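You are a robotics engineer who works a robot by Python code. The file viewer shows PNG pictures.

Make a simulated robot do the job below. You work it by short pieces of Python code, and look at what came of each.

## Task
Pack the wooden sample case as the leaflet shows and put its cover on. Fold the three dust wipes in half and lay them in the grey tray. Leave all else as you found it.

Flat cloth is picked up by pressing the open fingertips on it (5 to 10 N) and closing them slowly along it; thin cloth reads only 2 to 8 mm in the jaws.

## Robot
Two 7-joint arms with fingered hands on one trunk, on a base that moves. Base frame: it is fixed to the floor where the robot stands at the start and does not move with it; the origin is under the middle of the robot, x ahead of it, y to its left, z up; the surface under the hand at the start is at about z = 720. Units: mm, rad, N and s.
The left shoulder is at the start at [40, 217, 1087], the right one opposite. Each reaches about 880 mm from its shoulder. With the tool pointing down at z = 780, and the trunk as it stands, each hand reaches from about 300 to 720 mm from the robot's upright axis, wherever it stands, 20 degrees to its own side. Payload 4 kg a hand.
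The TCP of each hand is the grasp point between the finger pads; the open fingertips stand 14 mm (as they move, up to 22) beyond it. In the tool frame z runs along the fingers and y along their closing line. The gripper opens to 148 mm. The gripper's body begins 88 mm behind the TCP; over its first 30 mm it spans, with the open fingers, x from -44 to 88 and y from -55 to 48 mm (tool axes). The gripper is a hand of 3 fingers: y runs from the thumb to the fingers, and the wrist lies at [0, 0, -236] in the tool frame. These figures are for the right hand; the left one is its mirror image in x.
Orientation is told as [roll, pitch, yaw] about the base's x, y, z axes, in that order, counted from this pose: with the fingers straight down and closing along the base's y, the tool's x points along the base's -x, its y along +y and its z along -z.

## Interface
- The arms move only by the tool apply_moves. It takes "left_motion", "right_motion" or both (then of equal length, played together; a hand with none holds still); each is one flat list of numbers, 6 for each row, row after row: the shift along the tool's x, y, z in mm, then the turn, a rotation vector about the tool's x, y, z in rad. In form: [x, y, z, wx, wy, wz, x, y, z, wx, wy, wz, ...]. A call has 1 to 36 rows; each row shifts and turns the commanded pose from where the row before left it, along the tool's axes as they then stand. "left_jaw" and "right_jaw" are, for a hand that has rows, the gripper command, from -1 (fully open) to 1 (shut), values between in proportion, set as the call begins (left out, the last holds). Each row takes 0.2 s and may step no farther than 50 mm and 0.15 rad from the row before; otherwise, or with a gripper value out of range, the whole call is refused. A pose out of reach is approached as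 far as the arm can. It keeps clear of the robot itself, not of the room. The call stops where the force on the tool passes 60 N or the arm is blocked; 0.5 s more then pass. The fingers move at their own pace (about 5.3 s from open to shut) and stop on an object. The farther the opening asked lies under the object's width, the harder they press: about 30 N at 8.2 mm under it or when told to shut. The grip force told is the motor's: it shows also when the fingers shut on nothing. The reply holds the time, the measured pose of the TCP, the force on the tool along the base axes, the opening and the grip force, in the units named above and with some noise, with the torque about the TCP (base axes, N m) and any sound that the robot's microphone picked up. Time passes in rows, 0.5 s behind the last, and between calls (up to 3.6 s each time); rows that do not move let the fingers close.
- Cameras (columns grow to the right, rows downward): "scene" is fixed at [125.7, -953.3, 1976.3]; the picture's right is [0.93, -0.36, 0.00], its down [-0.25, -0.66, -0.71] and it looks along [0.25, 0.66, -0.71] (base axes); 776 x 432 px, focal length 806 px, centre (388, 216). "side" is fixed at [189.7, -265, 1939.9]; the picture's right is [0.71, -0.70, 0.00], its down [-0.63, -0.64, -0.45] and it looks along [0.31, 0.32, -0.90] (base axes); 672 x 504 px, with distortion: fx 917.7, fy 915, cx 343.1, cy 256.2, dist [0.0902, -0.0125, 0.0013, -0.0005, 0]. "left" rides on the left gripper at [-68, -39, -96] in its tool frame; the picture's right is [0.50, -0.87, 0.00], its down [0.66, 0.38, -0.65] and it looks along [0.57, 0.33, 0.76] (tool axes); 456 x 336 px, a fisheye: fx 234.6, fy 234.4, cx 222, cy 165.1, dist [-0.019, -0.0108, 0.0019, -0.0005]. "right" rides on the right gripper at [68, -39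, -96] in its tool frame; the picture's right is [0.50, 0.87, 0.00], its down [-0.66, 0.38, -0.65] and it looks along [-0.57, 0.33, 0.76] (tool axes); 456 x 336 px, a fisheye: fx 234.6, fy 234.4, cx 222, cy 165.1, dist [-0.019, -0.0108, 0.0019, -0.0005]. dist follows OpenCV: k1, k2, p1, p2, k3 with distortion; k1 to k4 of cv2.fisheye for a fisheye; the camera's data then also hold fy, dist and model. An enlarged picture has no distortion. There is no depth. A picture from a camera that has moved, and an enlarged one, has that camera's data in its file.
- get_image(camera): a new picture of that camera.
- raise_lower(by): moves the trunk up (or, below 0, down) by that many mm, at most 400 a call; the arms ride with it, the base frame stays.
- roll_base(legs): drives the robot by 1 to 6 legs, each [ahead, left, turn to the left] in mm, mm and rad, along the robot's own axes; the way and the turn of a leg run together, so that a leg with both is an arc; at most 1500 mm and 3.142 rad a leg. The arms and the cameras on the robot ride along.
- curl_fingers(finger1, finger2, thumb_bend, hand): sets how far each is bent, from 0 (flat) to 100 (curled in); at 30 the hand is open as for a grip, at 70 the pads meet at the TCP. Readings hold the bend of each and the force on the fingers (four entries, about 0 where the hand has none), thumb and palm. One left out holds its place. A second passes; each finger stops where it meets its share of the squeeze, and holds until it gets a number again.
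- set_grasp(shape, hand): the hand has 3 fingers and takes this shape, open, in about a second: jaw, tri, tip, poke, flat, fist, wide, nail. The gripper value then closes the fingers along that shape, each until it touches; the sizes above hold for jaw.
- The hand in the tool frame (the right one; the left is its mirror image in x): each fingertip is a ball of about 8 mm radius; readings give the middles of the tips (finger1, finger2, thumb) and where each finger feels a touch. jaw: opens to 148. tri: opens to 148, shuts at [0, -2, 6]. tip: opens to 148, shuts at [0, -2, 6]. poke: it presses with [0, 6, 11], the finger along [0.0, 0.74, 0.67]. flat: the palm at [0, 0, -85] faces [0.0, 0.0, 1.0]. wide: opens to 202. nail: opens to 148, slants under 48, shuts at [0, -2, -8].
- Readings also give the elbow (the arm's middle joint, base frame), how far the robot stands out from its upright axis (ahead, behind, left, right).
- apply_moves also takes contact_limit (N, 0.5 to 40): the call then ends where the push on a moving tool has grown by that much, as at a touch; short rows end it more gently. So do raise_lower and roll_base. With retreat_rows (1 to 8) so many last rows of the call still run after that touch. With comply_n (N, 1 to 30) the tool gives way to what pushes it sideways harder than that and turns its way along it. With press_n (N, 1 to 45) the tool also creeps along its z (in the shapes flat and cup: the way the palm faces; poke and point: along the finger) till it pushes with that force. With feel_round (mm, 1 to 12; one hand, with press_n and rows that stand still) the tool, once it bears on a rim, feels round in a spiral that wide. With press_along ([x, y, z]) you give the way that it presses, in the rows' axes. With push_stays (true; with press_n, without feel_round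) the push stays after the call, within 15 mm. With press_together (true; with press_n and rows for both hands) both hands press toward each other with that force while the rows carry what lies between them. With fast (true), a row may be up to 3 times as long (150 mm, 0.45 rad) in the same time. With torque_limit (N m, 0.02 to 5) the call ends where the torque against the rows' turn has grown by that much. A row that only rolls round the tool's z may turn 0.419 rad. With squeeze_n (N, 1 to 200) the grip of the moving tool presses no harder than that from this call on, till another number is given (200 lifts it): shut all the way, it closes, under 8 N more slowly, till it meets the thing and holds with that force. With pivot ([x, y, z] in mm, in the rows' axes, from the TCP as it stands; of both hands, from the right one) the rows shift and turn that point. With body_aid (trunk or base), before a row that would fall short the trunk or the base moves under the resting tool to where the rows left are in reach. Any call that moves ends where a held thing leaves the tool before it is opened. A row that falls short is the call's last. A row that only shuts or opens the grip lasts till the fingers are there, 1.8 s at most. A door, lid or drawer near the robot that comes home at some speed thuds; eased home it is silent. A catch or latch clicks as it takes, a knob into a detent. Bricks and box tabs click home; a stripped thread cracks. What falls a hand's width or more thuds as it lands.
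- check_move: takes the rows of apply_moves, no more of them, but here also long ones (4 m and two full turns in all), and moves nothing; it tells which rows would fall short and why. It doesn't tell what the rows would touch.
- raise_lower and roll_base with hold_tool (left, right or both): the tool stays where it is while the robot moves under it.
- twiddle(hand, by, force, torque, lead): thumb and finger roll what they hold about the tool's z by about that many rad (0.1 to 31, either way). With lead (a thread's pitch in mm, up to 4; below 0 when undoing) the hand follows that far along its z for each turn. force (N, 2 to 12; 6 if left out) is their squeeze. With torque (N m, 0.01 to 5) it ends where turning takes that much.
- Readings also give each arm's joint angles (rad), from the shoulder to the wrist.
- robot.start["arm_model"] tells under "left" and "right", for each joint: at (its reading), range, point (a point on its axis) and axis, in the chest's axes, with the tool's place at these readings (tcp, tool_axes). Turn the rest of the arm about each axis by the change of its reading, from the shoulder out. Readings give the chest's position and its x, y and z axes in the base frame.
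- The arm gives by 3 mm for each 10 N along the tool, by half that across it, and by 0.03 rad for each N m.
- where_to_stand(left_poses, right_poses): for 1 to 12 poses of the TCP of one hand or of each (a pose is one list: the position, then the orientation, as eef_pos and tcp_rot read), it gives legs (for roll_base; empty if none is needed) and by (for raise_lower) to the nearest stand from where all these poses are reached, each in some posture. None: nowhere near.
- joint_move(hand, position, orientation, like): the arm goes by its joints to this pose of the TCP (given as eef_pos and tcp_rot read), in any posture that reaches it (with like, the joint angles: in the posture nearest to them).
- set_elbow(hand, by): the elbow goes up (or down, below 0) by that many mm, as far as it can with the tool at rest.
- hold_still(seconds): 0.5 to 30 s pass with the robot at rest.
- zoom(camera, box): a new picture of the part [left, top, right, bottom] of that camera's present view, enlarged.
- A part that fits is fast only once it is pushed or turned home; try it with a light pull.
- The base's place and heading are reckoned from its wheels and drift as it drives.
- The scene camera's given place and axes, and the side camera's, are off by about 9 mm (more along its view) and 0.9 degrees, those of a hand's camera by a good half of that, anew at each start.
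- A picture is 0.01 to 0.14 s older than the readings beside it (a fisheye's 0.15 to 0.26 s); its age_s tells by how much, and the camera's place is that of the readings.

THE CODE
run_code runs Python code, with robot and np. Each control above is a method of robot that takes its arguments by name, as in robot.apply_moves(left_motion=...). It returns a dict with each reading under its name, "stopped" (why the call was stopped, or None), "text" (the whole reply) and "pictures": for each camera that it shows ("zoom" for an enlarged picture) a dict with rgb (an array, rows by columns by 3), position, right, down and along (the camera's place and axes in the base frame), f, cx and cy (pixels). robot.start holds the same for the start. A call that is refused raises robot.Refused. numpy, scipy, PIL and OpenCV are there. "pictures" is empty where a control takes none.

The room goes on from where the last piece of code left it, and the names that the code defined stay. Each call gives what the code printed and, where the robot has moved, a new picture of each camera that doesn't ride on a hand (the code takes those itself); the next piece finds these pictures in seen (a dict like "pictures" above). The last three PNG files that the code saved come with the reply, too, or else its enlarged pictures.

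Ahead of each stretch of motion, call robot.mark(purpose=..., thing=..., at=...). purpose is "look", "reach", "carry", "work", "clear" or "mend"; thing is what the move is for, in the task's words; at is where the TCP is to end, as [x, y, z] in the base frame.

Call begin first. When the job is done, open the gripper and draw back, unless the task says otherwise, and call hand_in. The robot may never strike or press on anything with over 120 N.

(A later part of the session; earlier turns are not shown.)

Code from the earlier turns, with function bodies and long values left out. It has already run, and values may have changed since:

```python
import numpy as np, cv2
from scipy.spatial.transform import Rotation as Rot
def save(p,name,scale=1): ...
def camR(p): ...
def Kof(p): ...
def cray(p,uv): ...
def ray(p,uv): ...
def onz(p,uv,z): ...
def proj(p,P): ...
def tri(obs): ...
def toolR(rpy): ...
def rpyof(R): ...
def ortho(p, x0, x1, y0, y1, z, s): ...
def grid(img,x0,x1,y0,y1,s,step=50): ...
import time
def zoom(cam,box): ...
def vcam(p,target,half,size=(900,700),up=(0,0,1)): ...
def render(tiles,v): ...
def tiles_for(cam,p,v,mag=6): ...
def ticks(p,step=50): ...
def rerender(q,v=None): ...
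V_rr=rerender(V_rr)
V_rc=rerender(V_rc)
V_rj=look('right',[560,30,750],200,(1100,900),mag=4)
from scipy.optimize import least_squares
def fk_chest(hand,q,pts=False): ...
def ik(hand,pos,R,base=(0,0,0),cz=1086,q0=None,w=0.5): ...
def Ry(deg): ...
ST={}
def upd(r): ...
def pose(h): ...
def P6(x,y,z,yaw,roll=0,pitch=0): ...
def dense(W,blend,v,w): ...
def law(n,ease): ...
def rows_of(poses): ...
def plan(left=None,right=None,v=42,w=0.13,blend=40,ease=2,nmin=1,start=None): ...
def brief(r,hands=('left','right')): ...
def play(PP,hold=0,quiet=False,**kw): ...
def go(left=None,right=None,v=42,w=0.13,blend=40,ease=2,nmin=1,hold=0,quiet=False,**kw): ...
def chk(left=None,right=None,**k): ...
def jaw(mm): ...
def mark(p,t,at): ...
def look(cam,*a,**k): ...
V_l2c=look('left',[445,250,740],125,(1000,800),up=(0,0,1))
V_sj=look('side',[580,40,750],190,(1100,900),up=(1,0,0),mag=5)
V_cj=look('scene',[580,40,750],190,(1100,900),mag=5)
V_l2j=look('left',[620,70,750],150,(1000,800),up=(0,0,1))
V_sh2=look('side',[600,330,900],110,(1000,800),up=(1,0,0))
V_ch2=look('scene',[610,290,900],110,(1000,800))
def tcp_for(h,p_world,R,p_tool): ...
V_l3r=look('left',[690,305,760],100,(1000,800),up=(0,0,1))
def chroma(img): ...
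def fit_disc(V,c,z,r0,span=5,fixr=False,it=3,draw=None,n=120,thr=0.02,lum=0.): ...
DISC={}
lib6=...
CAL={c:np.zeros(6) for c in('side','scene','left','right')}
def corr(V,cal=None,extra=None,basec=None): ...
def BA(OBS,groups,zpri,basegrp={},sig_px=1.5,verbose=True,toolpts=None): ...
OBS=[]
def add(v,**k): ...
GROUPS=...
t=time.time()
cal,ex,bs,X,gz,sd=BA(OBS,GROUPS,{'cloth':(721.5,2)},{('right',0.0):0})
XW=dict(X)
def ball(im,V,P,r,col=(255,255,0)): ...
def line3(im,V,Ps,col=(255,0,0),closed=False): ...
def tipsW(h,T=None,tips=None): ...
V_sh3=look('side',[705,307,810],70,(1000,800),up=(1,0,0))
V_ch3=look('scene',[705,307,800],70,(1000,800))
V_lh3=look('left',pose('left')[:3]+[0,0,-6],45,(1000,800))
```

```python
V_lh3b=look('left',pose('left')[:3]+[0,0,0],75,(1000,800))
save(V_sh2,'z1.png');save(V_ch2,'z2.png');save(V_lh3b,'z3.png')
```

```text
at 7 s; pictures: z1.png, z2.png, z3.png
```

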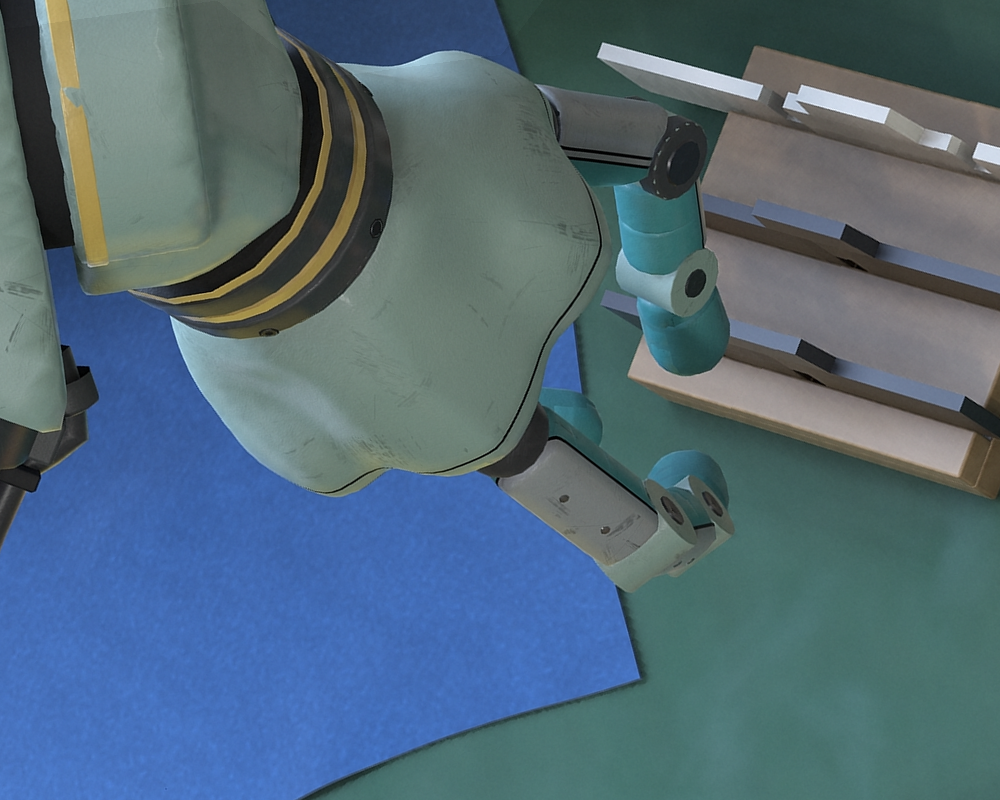

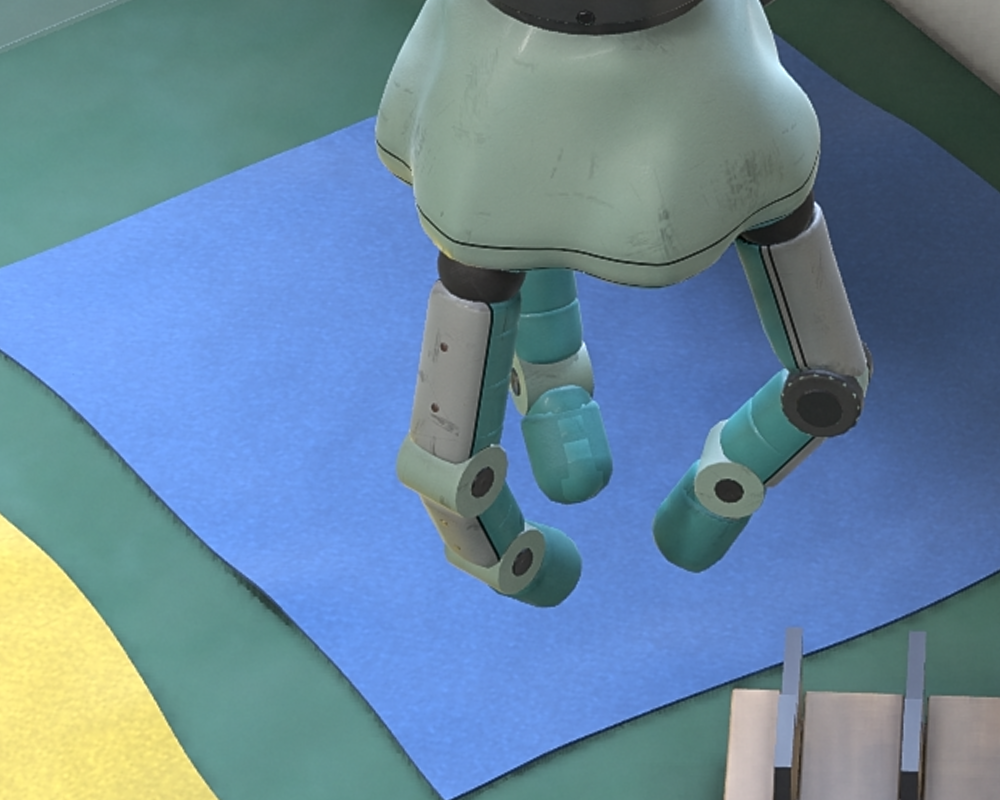

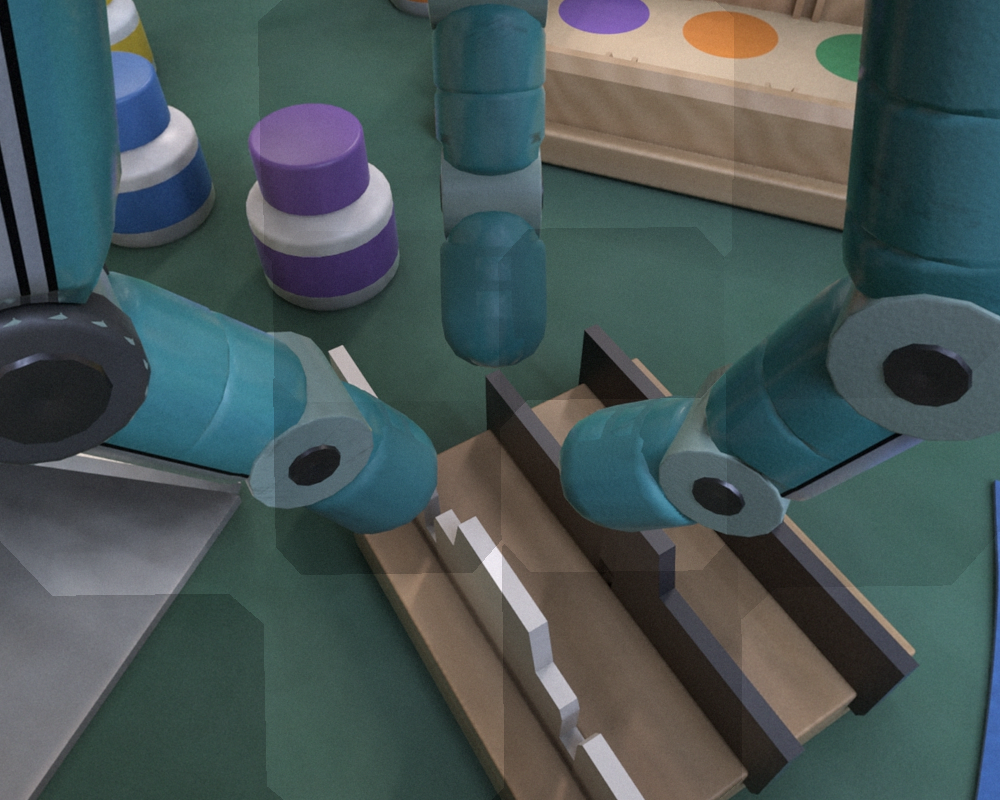

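```python
lib6=lib6.replace("def BA(OBS,groups,zpri,basegrp={},sig_px=1.5,verbose=True,toolpts=None):","def BA(OBS,groups,zpri,basegrp={},sig_px=1.5,verbose=True,toolpts=None,TOBS=()):")
lib6=lib6.replace("        if rep: return R\n","""        for v,st,T,pt,uv,sg in TOBS:
            V=G[v];e=ex[st];q=corr(V,cal,e)
            Pw=T[:3]+e[:3]+Rot.from_rotvec(e[3:]).as_matrix()@toolR(T[3:])@np.array(pt)
            ee=proj(q,Pw)-np.array(uv);out.append(ee/sg);R.append((v,'tool'+str(pt),ee))
        if rep: return R
""").replace("np.r_[[.5]*3,[.002]*3]","np.r_[[.8]*3,[.002]*3]")
open('lib6.py','w').write(lib6); CAL0=dict(CAL); exec(lib6); CAL.update(CAL0)
f1,f2,th=(-17.4,10.05,6.4),(17.4,10.05,6.4),(0,-20.1,6.4)
Ta=V_l2c['tool'];Tb=V_l3r['tool'];sa=('left',5.5);sb=('left',7.4)
TOBS=[('V_ch2',sa,Ta,f2,(545,571),3),('V_ch2',sa,Ta,f1,(574,467),3),('V_ch2',sa,Ta,th,(690,536),3),
('V_sh2',sa,Ta,th,(688,338),3),('V_sh2',sa,Ta,f2,(686,487),3),('V_sh2',sa,Ta,f1,(567,424),3),
('V_sh3',sb,Tb,th,(570,252),5),('V_ch3',sb,Tb,th,(947,440),5),('V_ch3',sb,Tb,f1,(736,357),5),('V_ch3',sb,Tb,f2,(738,530),5),
('V_lh3',sb,Tb,f2,(489,222),4),('V_lh3',sb,Tb,f1,(696,470),7),('V_lh3',sb,Tb,th,(303,485),7)]
OBS=[o for o in OBS if (o[0],o[1]) not in (('V_l3r','K_FL'),('V_rj','jP'))]
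add('V_sh2',BNR=(640,679)); add('V_ch2',BNR=(448,800,3)); add('V_lh3b',jP=(306,139,2))
cal,ex,bs,X,gz,sd=BA(OBS,GROUPS,{'cloth':(721.5,2)},{('right',0.0):0},TOBS=TOBS)
for k in X: print(k,X[k],sd[3][k])
CAL.update(cal);XW=dict(X)
save(np.zeros((4,4,3)),'z1.png')
```

```text
rms px 2.5657595248314884
  big V_l3r K_NL [-0.4  -3.94]
  big V_sj jP [-2.98 -0.84]
  big V_ch2 tool(17.4, 10.05, 6.4) [ 0.08 -3.22]
  big V_ch2 tool(-17.4, 10.05, 6.4) [0.56 4.65]
  big V_sh2 tool(-17.4, 10.05, 6.4) [2.91 4.94]
  big V_sh3 tool(0, -20.1, 6.4) [1.77 3.81]
  big V_ch3 tool(0, -20.1, 6.4) [-5.71 -6.27]
  big V_ch3 tool(-17.4, 10.05, 6.4) [-9.45 -2.6 ]
  big V_ch3 tool(17.4, 10.05, 6.4) [-12.03 -15.32]
  big V_lh3 tool(17.4, 10.05, 6.4) [-1.53  5.04]
  big V_lh3 tool(-17.4, 10.05, 6.4) [-4.33  3.14]
  big V_lh3 tool(0, -20.1, 6.4) [-10.12  -3.67]
side [-1.77  3.66 -6.24] [ 0.08 -0.1  -0.02] +- [2.94 2.97 3.31] [0.12 0.13 0.14]
scene [-4.72 -5.87  9.37] [0.73 0.81 0.78] +- [3.91 3.81 3.97] [0.1  0.11 0.14]
left [-1.98 -0.12 -0.97] [ 0.37 -0.12  0.28] +- [0.44 0.42 0.47] [0.12 0.12 0.15]
right [-0.59  3.    3.8 ] [ 0.29 -0.11 -0.03] +- [1.38 1.36 1.08] [0.13 0.14 0.19]
('left', 1.9) [-0.17 -0.57 -0.14] [-0.02  0.02 -0.05]
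('left', 5.5) [ 0.97  0.51 -1.08] [-0.02 -0.11  0.03]
('left', 7.4) [-0.68 -0.12  1.99] [ 0.04  0.08 -0.  ]
('right', 0.0) [-0.02  0.02 -0.15] [-0.02  0.01 -0.  ]
('right', 1.9) [ 0.07  0.17 -0.08] [-0.01 -0.03  0.  ]
{0: array([-0.89,  0.71,  0.  ])} {'cap': np.float64(771.82), 'cloth': np.float64(721.39), 'dtop': np.float64(757.78), 'floor': np.float64(736.31), 'rack': np.float64(740.51), 'rim': np.float64(761.94), 'ttop': np.float64(770.83)}
BNR [588.98 394.58 721.39] [0.67 0.65 0.87]
I_FL [492.01 338.65 761.96] [0.65 0.66 0.8 ]
I_FR [528.66 179.23 761.95] [0.72 0.7  0.79]
I_NL [387.07 314.95 761.98] [0.74 0.76 0.79]
I_NR [423.15 155.11 761.89] [0.8  0.8  0.79]
K_FL [743.39 350.14 740.51] [0.84 0.8  0.83]
K_FR [701.79 259.63 740.54] [0.76 0.69 0.82]
K_NL [661.75 387.39 740.46] [0.7  0.67 0.82]
K_NR [620.36 296.83 740.53] [0.65 0.59 0.81]
LEAF [707.41 224.32 725.97] [0.81 0.73 0.97]
L_l [742.89 384.84 757.78] [0.84 0.8  0.8 ]
L_r [675.28 236.95 757.78] [0.72 0.65 0.79]
Lt_l [714.43 322.92 770.77] [0.74 0.68 0.79]
Lt_r [703.65 299.12 770.83] [0.72 0.65 0.79]
M_l [703.81 371.56 757.86] [0.74 0.69 0.8 ]
M_r [659.57 274.79 757.71] [0.68 0.61 0.79]
Mt_l [687.1  335.17 770.83] [0.7  0.65 0.79]
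Mt_r [676.25 311.49 770.88] [0.69 0.63 0.79]
N_l [676.4  384.18 757.84] [0.71 0.67 0.79]
N_r [632.36 287.44 757.71] [0.66 0.59 0.79]
Nt_l [660.12 348.02 770.72] [0.67 0.64 0.79]
Nt_r [648.84 323.64 770.93] [0.65 0.61 0.79]
YFR [544.63 377.34 721.39] [0.68 0.76 0.88]
dB [497.5  198.53 736.3 ] [0.69 0.66 0.8 ]
dG [417.94 295.25 736.3 ] [0.69 0.69 0.8 ]
dO [430.41 240.61 736.33] [0.7  0.69 0.79]
dP [442.91 186.01 736.34] [0.74 0.73 0.79]
dR [472.55 307.75 736.27] [0.63 0.63 0.8 ]
dY [484.99 253.09 736.3 ] [0.65 0.64 0.8 ]
jB [637.27 107.11 771.83] [0.88 0.84 0.82]
jG [685.39   7.48 771.81] [1.11 1.06 0.83]
jO [446.05  93.53 771.84] [0.88 0.92 0.83]
jP [623.85 183.56 771.78] [0.74 0.73 0.82]
jR [472.75 -48.65 771.86] [1.12 1.14 0.83]
jY [589.52  21.15 771.81] [1.02 0.99 0.83]
at 7 s; pictures: none, as the robot has not moved
```

```python
r=upd(robot.hold_still(seconds=0.5)); brief(r,('left',))
V_l4r=look('left',[690,305,760],100,(1000,800),up=(0,0,1))
q=corr(V_l4r);im=V_l4r['rgb'].copy()
for k in ['K_NL','K_NR','K_FL','L_r','Lt_r','Lt_l','M_r','Mt_l','M_l','N_r','N_l','BNR']:
    u=proj(q,XW[k]);cv2.circle(im,(int(round(u[0])),int(round(u[1]))),2,(255,0,0),-1);print(k,u)
save(im,'z1.png')
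```

```text
left t=7.9 [705.1 306.6 815.4] [ 0.11 -0.17 65.2 ] F [-0.6  0.4  0.1] M [-0.08 -0.11  0.01] open 23.2 grip 0.0 q [ 1.4   0.57 -1.25  0.87 -2.5   2.01 -0.83]
K_NL [901.14 502.51]
K_NR [602.18 215.51]
K_FL [566.44 769.86]
L_r [271.01 224.27]
Lt_r [431.   400.95]
Lt_l [514.51 505.17]
M_r [446.38 240.61]
Mt_l [644.72 416.36]
M_l [781.75 610.83]
N_r [551.25 184.19]
N_l [896.95 518.85]
BNR [981.05 324.25]
at 8 s; pictures: scene, side, z1.png
```

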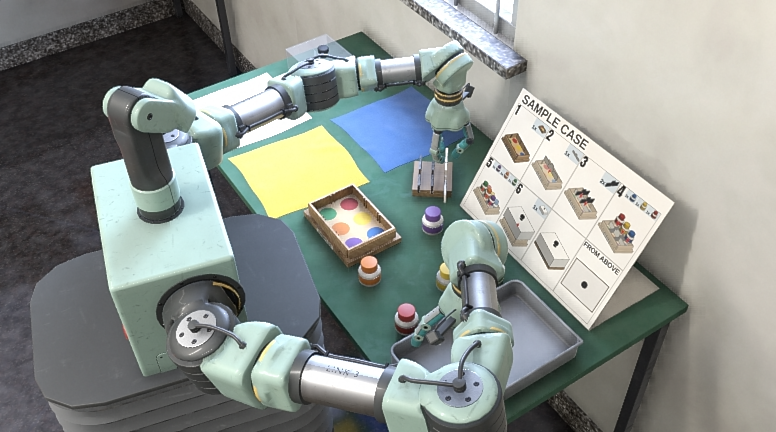

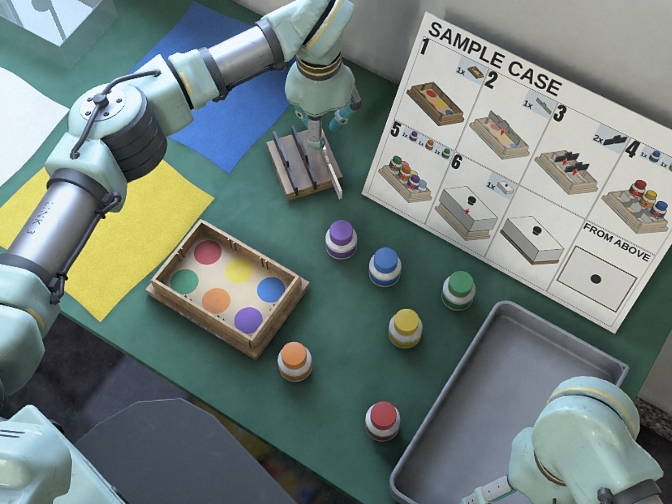

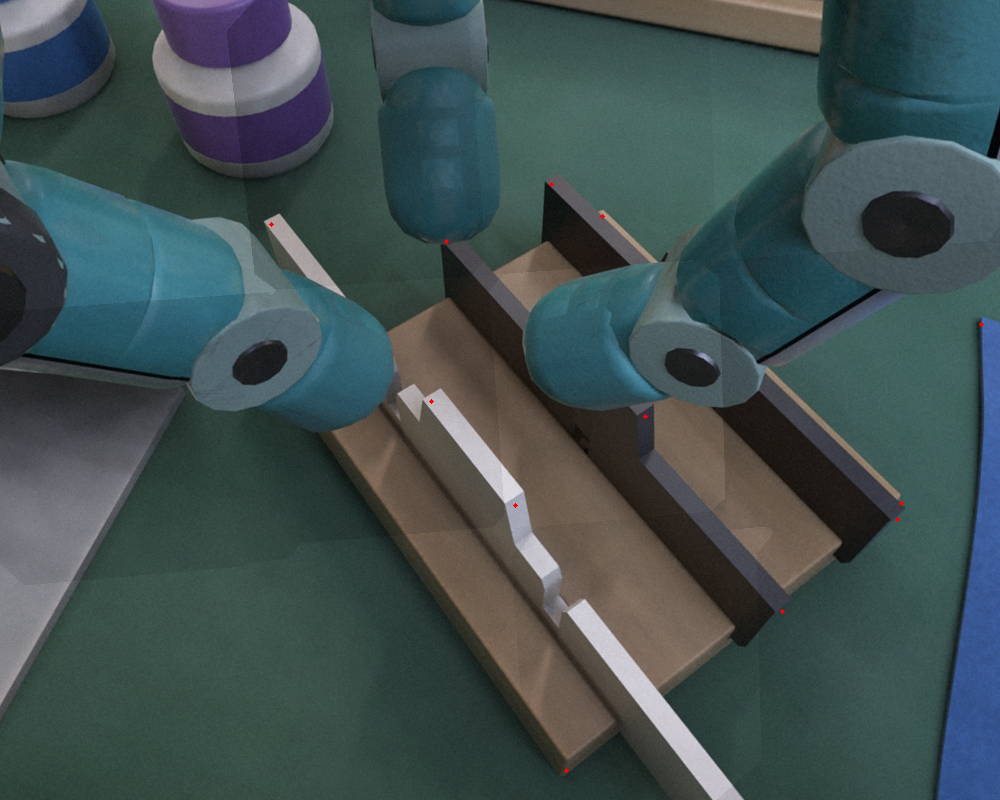

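```python
V_l4c=look('left',[445,250,740],125,(1000,800),up=(0,0,1))
OBS=[o for o in OBS if o[0] not in('V_l3r','V_l3c','V_lh3b')]
add('V_l4r',K_NR=(603,211),L_r=(273,218),Lt_r=(433,394),Lt_l=(514,497),M_r=(449,237),M_l=(780,603),N_r=(552,180),N_l=(897,511),BNR=(982,318))
for k in 'POG':
    f=fit_disc(V_l4c,onz(V_l4c,proj(corr(V_l4c),XW['d'+k]),736.3),736.3,20,span=3); print(k,f)
    OBS.append(('V_l4c','d'+k,f[0],0.6 if f[3]>.7 else 1.5))
sb=('left',7.9);Tb=V_l4r['tool']
TOBS=[o for o in TOBS if o[1]==sa]+[(o[0],sb,V_lh3['tool'] if o[0]=='V_lh3' else Tb)+o[3:] for o in TOBS if o[1]!=sa]
cal,ex,bs,X,gz,sd=BA(OBS,GROUPS,{'cloth':(721.5,2)},{('right',0.0):0},TOBS=TOBS)
for k in X: print(k,X[k],sd[3][k])
CAL.update(cal);XW=dict(X)
save(np.zeros((4,4,3)),'z1.png')
```

```text
P (array([259.72, 362.39]), array([436.04, 179.87]), np.float64(20.2625732787221), 1.0)
O (array([470.5 , 368.37]), array([422.79, 235.03]), np.float64(20.33784459147594), 1.0)
G (array([685.78, 374.79]), array([409.68, 290.49]), np.float64(20.262658915184275), 0.45)
rms px 1.7891497588837515
  big V_sj jP [-3.01 -0.7 ]
  big V_ch2 tool(17.4, 10.05, 6.4) [-1.22 -4.01]
  big V_ch2 tool(-17.4, 10.05, 6.4) [-0.76  3.75]
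  big V_sh2 tool(-17.4, 10.05, 6.4) [1.67 5.66]
  big V_sh3 tool(0, -20.1, 6.4) [ 3.16 -1.14]
  big V_ch3 tool(0, -20.1, 6.4) [ 2.38 -1.92]
  big V_ch3 tool(17.4, 10.05, 6.4) [ -4.01 -10.26]
  big V_lh3 tool(17.4, 10.05, 6.4) [1.4  3.33]
  big V_lh3 tool(0, -20.1, 6.4) [-7.04 -4.25]
side [-1.8   5.16 -7.71] [ 0.05 -0.1  -0.05] +- [2.93 2.95 3.22] [0.12 0.13 0.14]
scene [-4.59 -3.51  7.83] [0.73 0.83 0.76] +- [3.89 3.68 3.85] [0.1  0.11 0.14]
left [-1.63 -0.15 -0.71] [ 0.49 -0.13  0.32] +- [0.43 0.41 0.45] [0.12 0.12 0.15]
right [-0.31  3.19  3.5 ] [ 0.3  -0.1  -0.02] +- [1.37 1.35 1.04] [0.13 0.14 0.19]
('left', 1.9) [-0.23 -0.55  0.18] [-0.02  0.02 -0.05]
('left', 5.5) [ 0.25  0.2  -0.55] [-0.    0.02  0.04]
('left', 7.9) [0.04 0.1  0.45] [ 0.04 -0.06 -0.02]
('right', 0.0) [-0.02  0.02 -0.12] [-0.02  0.01 -0.  ]
('right', 1.9) [ 0.04  0.18 -0.09] [-0.01 -0.02 -0.  ]
{0: array([-0.83,  0.71,  0.  ])} {'cap': np.float64(772.61), 'cloth': np.float64(722.24), 'dtop': np.float64(758.44), 'floor': np.float64(737.09), 'rack': np.float64(741.31), 'rim': np.float64(762.71), 'ttop': np.float64(771.51)}
BNR [588.41 393.85 722.24] [0.62 0.63 0.77]
I_FL [491.61 337.99 762.72] [0.61 0.65 0.72]
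I_FR [528.15 178.95 762.71] [0.68 0.69 0.7 ]
I_NL [386.95 314.43 762.73] [0.71 0.74 0.71]
I_NR [422.84 154.89 762.67] [0.77 0.79 0.71]
K_FL [742.47 349.31 741.3 ] [0.76 0.79 0.7 ]
K_FR [700.93 259.06 741.33] [0.69 0.67 0.7 ]
K_NL [660.94 386.44 741.29] [0.64 0.66 0.69]
K_NR [619.7  296.34 741.31] [0.59 0.58 0.68]
LEAF [706.54 223.84 726.75] [0.74 0.71 0.86]
L_l [742.03 384.01 758.43] [0.76 0.78 0.67]
L_r [674.41 236.44 758.49] [0.65 0.63 0.65]
Lt_l [713.47 322.1  771.48] [0.67 0.66 0.66]
Lt_r [702.8  298.54 771.49] [0.64 0.64 0.65]
M_l [703.05 370.78 758.51] [0.66 0.67 0.66]
M_r [658.85 274.34 758.35] [0.61 0.6  0.66]
Mt_l [686.34 334.47 771.5 ] [0.66 0.67 0.66]
Mt_r [675.48 310.85 771.55] [0.62 0.62 0.66]
N_l [675.71 383.43 758.49] [0.64 0.65 0.66]
N_r [631.73 286.98 758.35] [0.59 0.58 0.65]
Nt_l [659.4 347.3 771.4] [0.6  0.62 0.66]
Nt_r [648.14 322.99 771.61] [0.59 0.6  0.66]
YFR [544.15 376.55 722.23] [0.64 0.75 0.78]
dB [497.06 198.22 737.08] [0.65 0.65 0.7 ]
dG [417.72 294.76 737.07] [0.66 0.68 0.7 ]
dO [430.14 240.22 737.12] [0.67 0.68 0.7 ]
dP [442.58 185.75 737.13] [0.71 0.72 0.7 ]
dR [472.2  307.18 737.06] [0.6  0.62 0.7 ]
dY [484.6  252.65 737.08] [0.61 0.62 0.71]
jB [636.48 106.96 772.61] [0.83 0.82 0.72]
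jG [684.45   7.51 772.6 ] [1.06 1.03 0.73]
jO [445.66  93.46 772.63] [0.85 0.91 0.73]
jP [623.05 183.21 772.6 ] [0.69 0.73 0.72]
jR [472.25 -48.42 772.65] [1.09 1.11 0.73]
jY [588.78  21.19 772.6 ] [0.98 0.96 0.72]
at 8 s; pictures: none, as the robot has not moved
```

```python
cL=(XW['L_l']+XW['L_r'])/2; d=XW['L_l']-XW['L_r']; yawL=90-np.degrees(np.arctan2(d[0],d[1])); print(cL,yawL)
g=tcp_for('left',[cL[0],cL[1],765.5],Ry(yawL),[0,-3.5,0]); print(g)
mark('reach','long divider',g)
r=go(left=[P6(g[0],g[1],795,yawL),P6(*g,yawL)],v=14,blend=15,hold=2)
V_l5=look('left',[cL[0],cL[1],760],55,(1000,800))
V_c5=look('scene',[cL[0],cL[1],765],60,(1000,800))
save(V_l5,'z1.png');save(V_c5,'z2.png')
```

```text
[708.22 310.23 758.46] 65.38162581333667
[705.04 311.68 765.5 ]
left t=9.5 [706.2 311.2 765.4] [-0.4  -0.23 65.72] F [-0.3  0.1  0.3] M [-0.02 -0.05  0.  ] open 23.2 grip 0.0 q [ 1.31  0.55 -1.22  0.82 -2.48  1.9  -0.8 ]
at 10 s; pictures: scene, side, z1.png, z2.png
```

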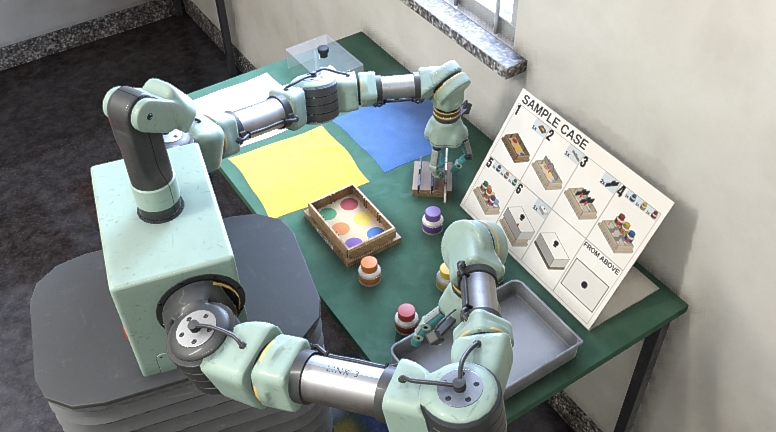

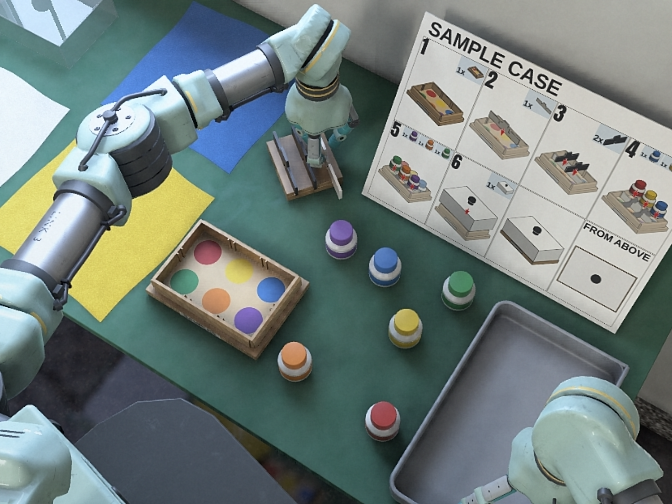

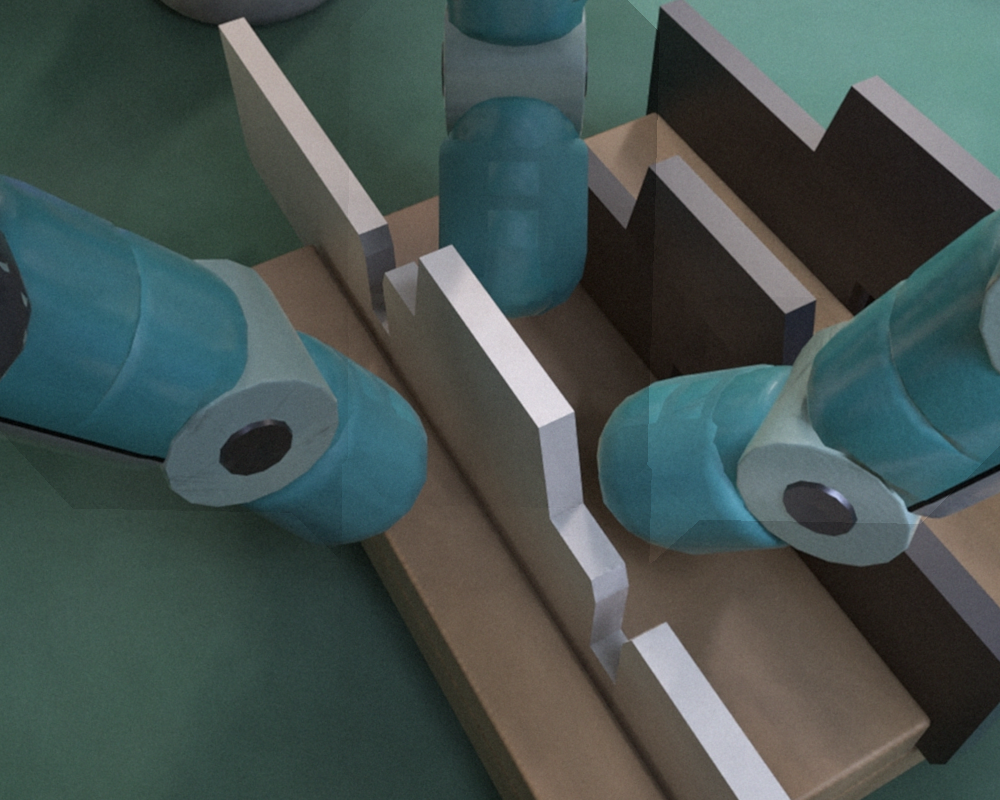

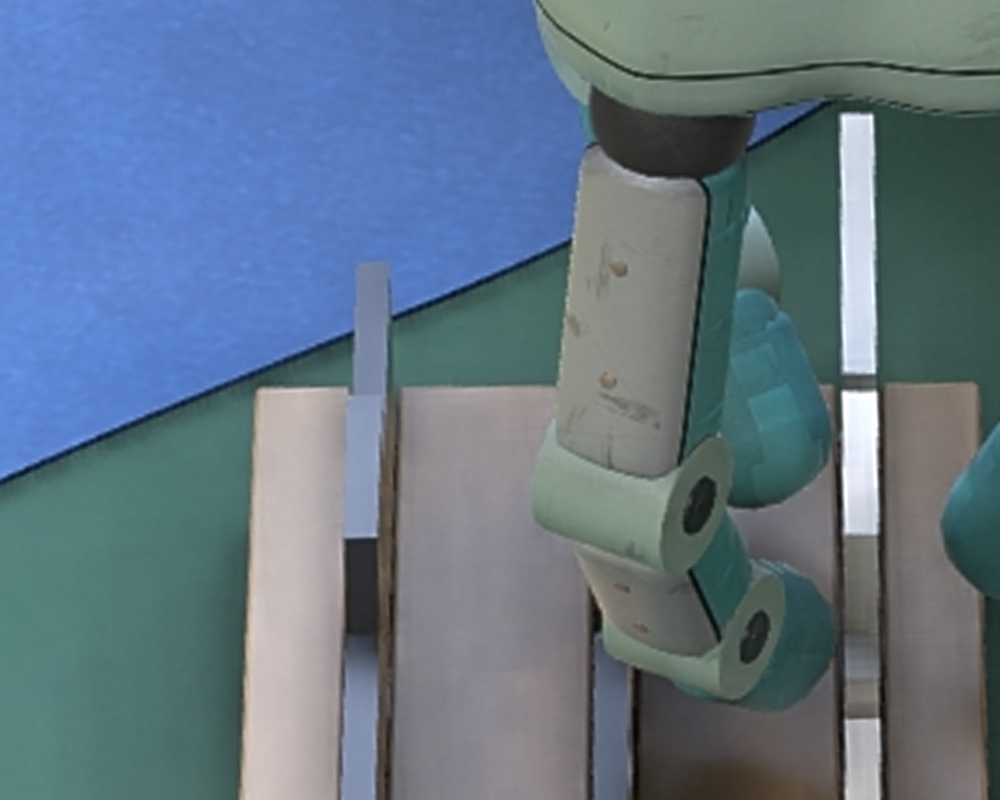

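```python
mark('reach','long divider',g)
r=go(left=[P6(g[0]-0.3,g[1]+0.1,g[2],yawL)],v=5,hold=5,left_jaw=1,squeeze_n=18)
print(r['text'])
V_l6=look('left',[cL[0],cL[1],760],55,(1000,800))
V_c6=look('scene',[cL[0],cL[1],765],70,(1000,800))
save(V_l6,'z1.png');save(V_c6,'z2.png')
```

```text
left t=11.8 [703.6 311.5 765.1] [ 0.11  0.4  65.2 ] F [ 1.  -0.4  0. ] M [-0.02 -0.02  0.04] open 3.1 grip 18.0 q [ 1.31  0.55 -1.23  0.81 -2.48  1.9  -0.82]
time: 11.8
left_eef_pos: [703.6, 311.5, 765.1]
left_tcp_rot: [0.002, 0.007, 1.138]
left_ft_force: [1.0, -0.4, 0.0]
left_mean force: [0.34, -0.22, 0.03]
left_moment: [-0.02, -0.02, 0.04]
left_opening: 3.1
left_grasp_force: 18.0
left_shape: jaw
left_bend: [71.0, 71.0, 69.0]
left_finger forces: [16.9, 16.9, 0.1, 0.0, 18.6, 0.0]
left_fingertips: [[-5.3, 3.6, 5.6], [4.8, 3.8, 4.9], [-0.2, -9.7, 6.5]]
left_touch: [[-2.7, 0.2, 5.0], [2.9, 0.8, 4.8], [-0.6, -5.0, 5.9]]
left_joint angles: [1.314, 0.55, -1.229, 0.815, -2.477, 1.904, -0.817]
left_elbow: [423.0, 348.0, 1014.0]
right_eef_pos: [499.4, -251.1, 900.6]
right_tcp_rot: [0.0, -0.002, -0.002]
right_ft_force: [-0.1, -0.7, -0.5]
right_mean force: [-0.15, -0.28, -0.33]
right_moment: [0.12, 0.0, 0.0]
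right_opening: 148.0
right_grasp_force: 0.0
right_shape: jaw
right_bend: [30.0, 30.0, 30.0]
right_finger forces: [0.0, 0.0, 0.1, 0.0, 0.0, 0.0]
right_fingertips: [[70.4, 41.0, 5.8], [-71.5, 41.4, 5.7], [0.3, -83.0, 5.6]]
right_joint angles: [1.831, 0.824, -1.745, 2.047, 2.302, -1.819, 0.204]
right_elbow: [366.0, -500.0, 1152.0]
left joints allow a turn about the tool's z of: [2.269, -3.84]
trunk travel left (down, up): [-257.0, 249.0]
robot x, y, heading: [64.3, -35.5, -0.001]
stands out: [730.0, 280.0, 450.0, 530.0]
chest position: [69.6, -34.9, 1086.5]
chest axes: [[1.0, -0.0009, -0.005], [0.0009, 1.0, -0.0001], [0.005, 0.0001, 1.0]]
at 12 s; pictures: scene, side, z1.png, z2.png
```

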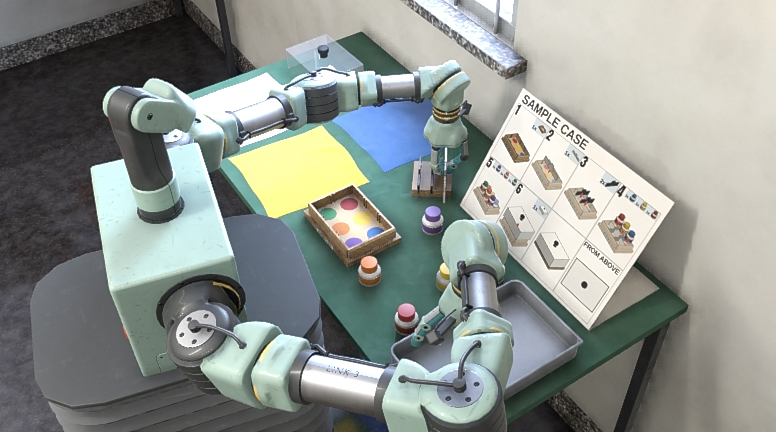

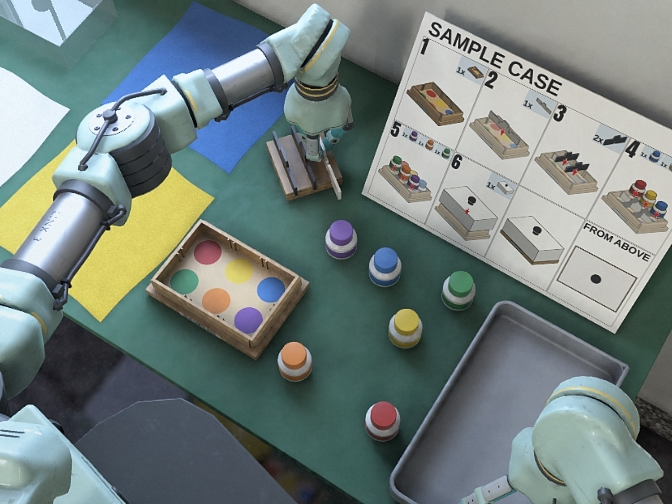

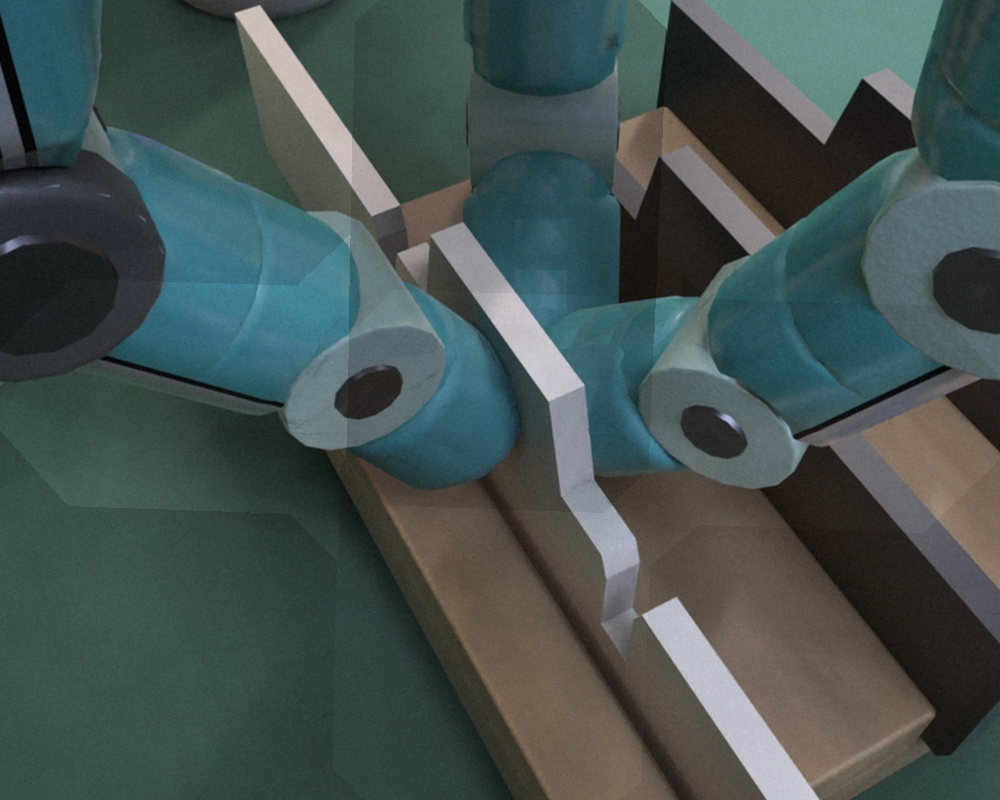

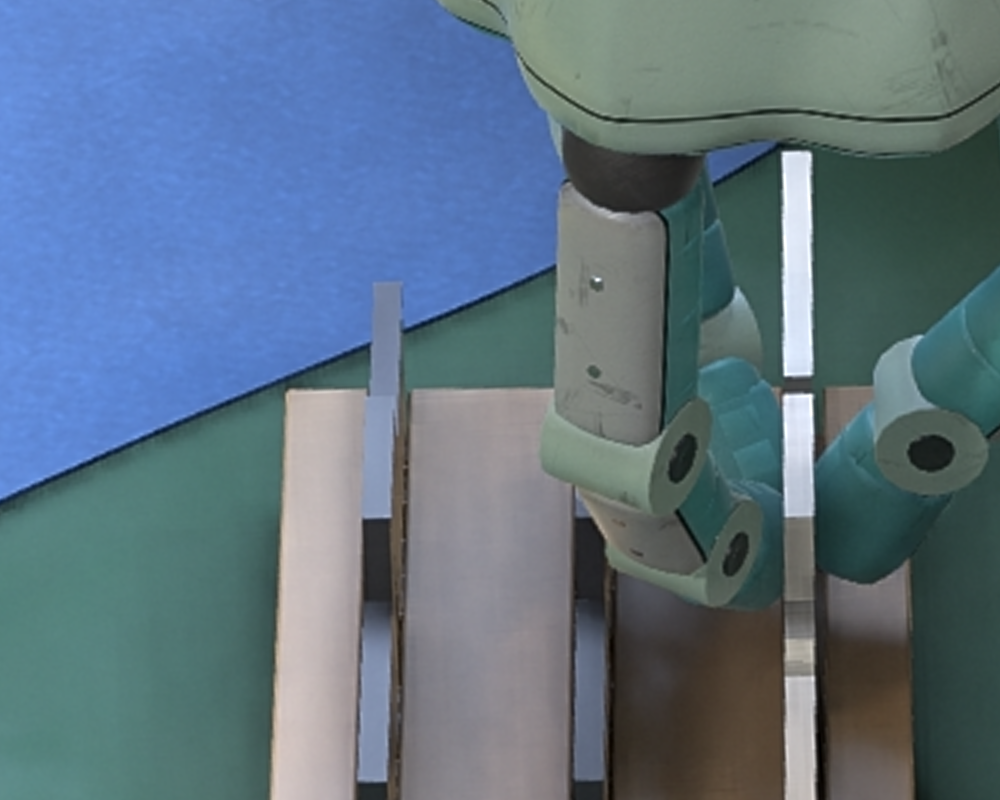

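```python
cC=np.mean([XW['d'+k] for k in 'RYBGOP'],0); d=(XW['dR']+XW['dG']-XW['dB']-XW['dP']); aC=np.degrees(np.arctan2(-d[0],d[1])); print(cC,aC)
p=pose('left')
h=tcp_for('left',[cC[0],cC[1],803],Ry(90+aC),[0,-2.7,0])
Lw=[P6(p[0],p[1],826,65.3),P6(h[0]+20,h[1]+4,826,90+aC),P6(*h,90+aC)]
chk(left=Lw,v=32,blend=[28,20])
mark('carry','long divider',h)
r=go(left=Lw,v=32,blend=[28,20],ease=3,hold=3)
print(ST['left_fingertips'],ST.get('left_touch'))
V_l7=look('left',[cC[0],cC[1],765],105,(1100,900))
V_s7=look('side',[cC[0],cC[1],765],110,(1100,800),up=(1,0,0))
V_c7=look('scene',[cC[0],cC[1],765],110,(1100,800))
save(V_l7,'z1.png');save(V_s7,'z2.png');save(V_c7,'z3.png')
```

```text
[457.38 246.46 737.09] 12.849441010165151
12 rows every row is in reach
left fingertips at the last pose, as now bent (base frame): [[450.0, 250.0, 798.0], [452.0, 240.0, 798.0], [465.0, 248.0, 797.0]]
left t=16.0 [455.  245.7 802.6] [  0.17  -0.11 102.79] F [0.1 0.1 0. ] M [-0.02  0.    0.03] open 2.9 grip 17.7 q [ 1.03  1.   -1.04  2.19 -2.57  2.24  0.52]
[[-5.3, 3.6, 5.6], [4.8, 3.8, 4.9], [-0.2, -9.7, 6.5]] [None, None, [0.5, -5.5, 5.8]]
at 16 s; pictures: scene, side, z1.png, z2.png, z3.png
```

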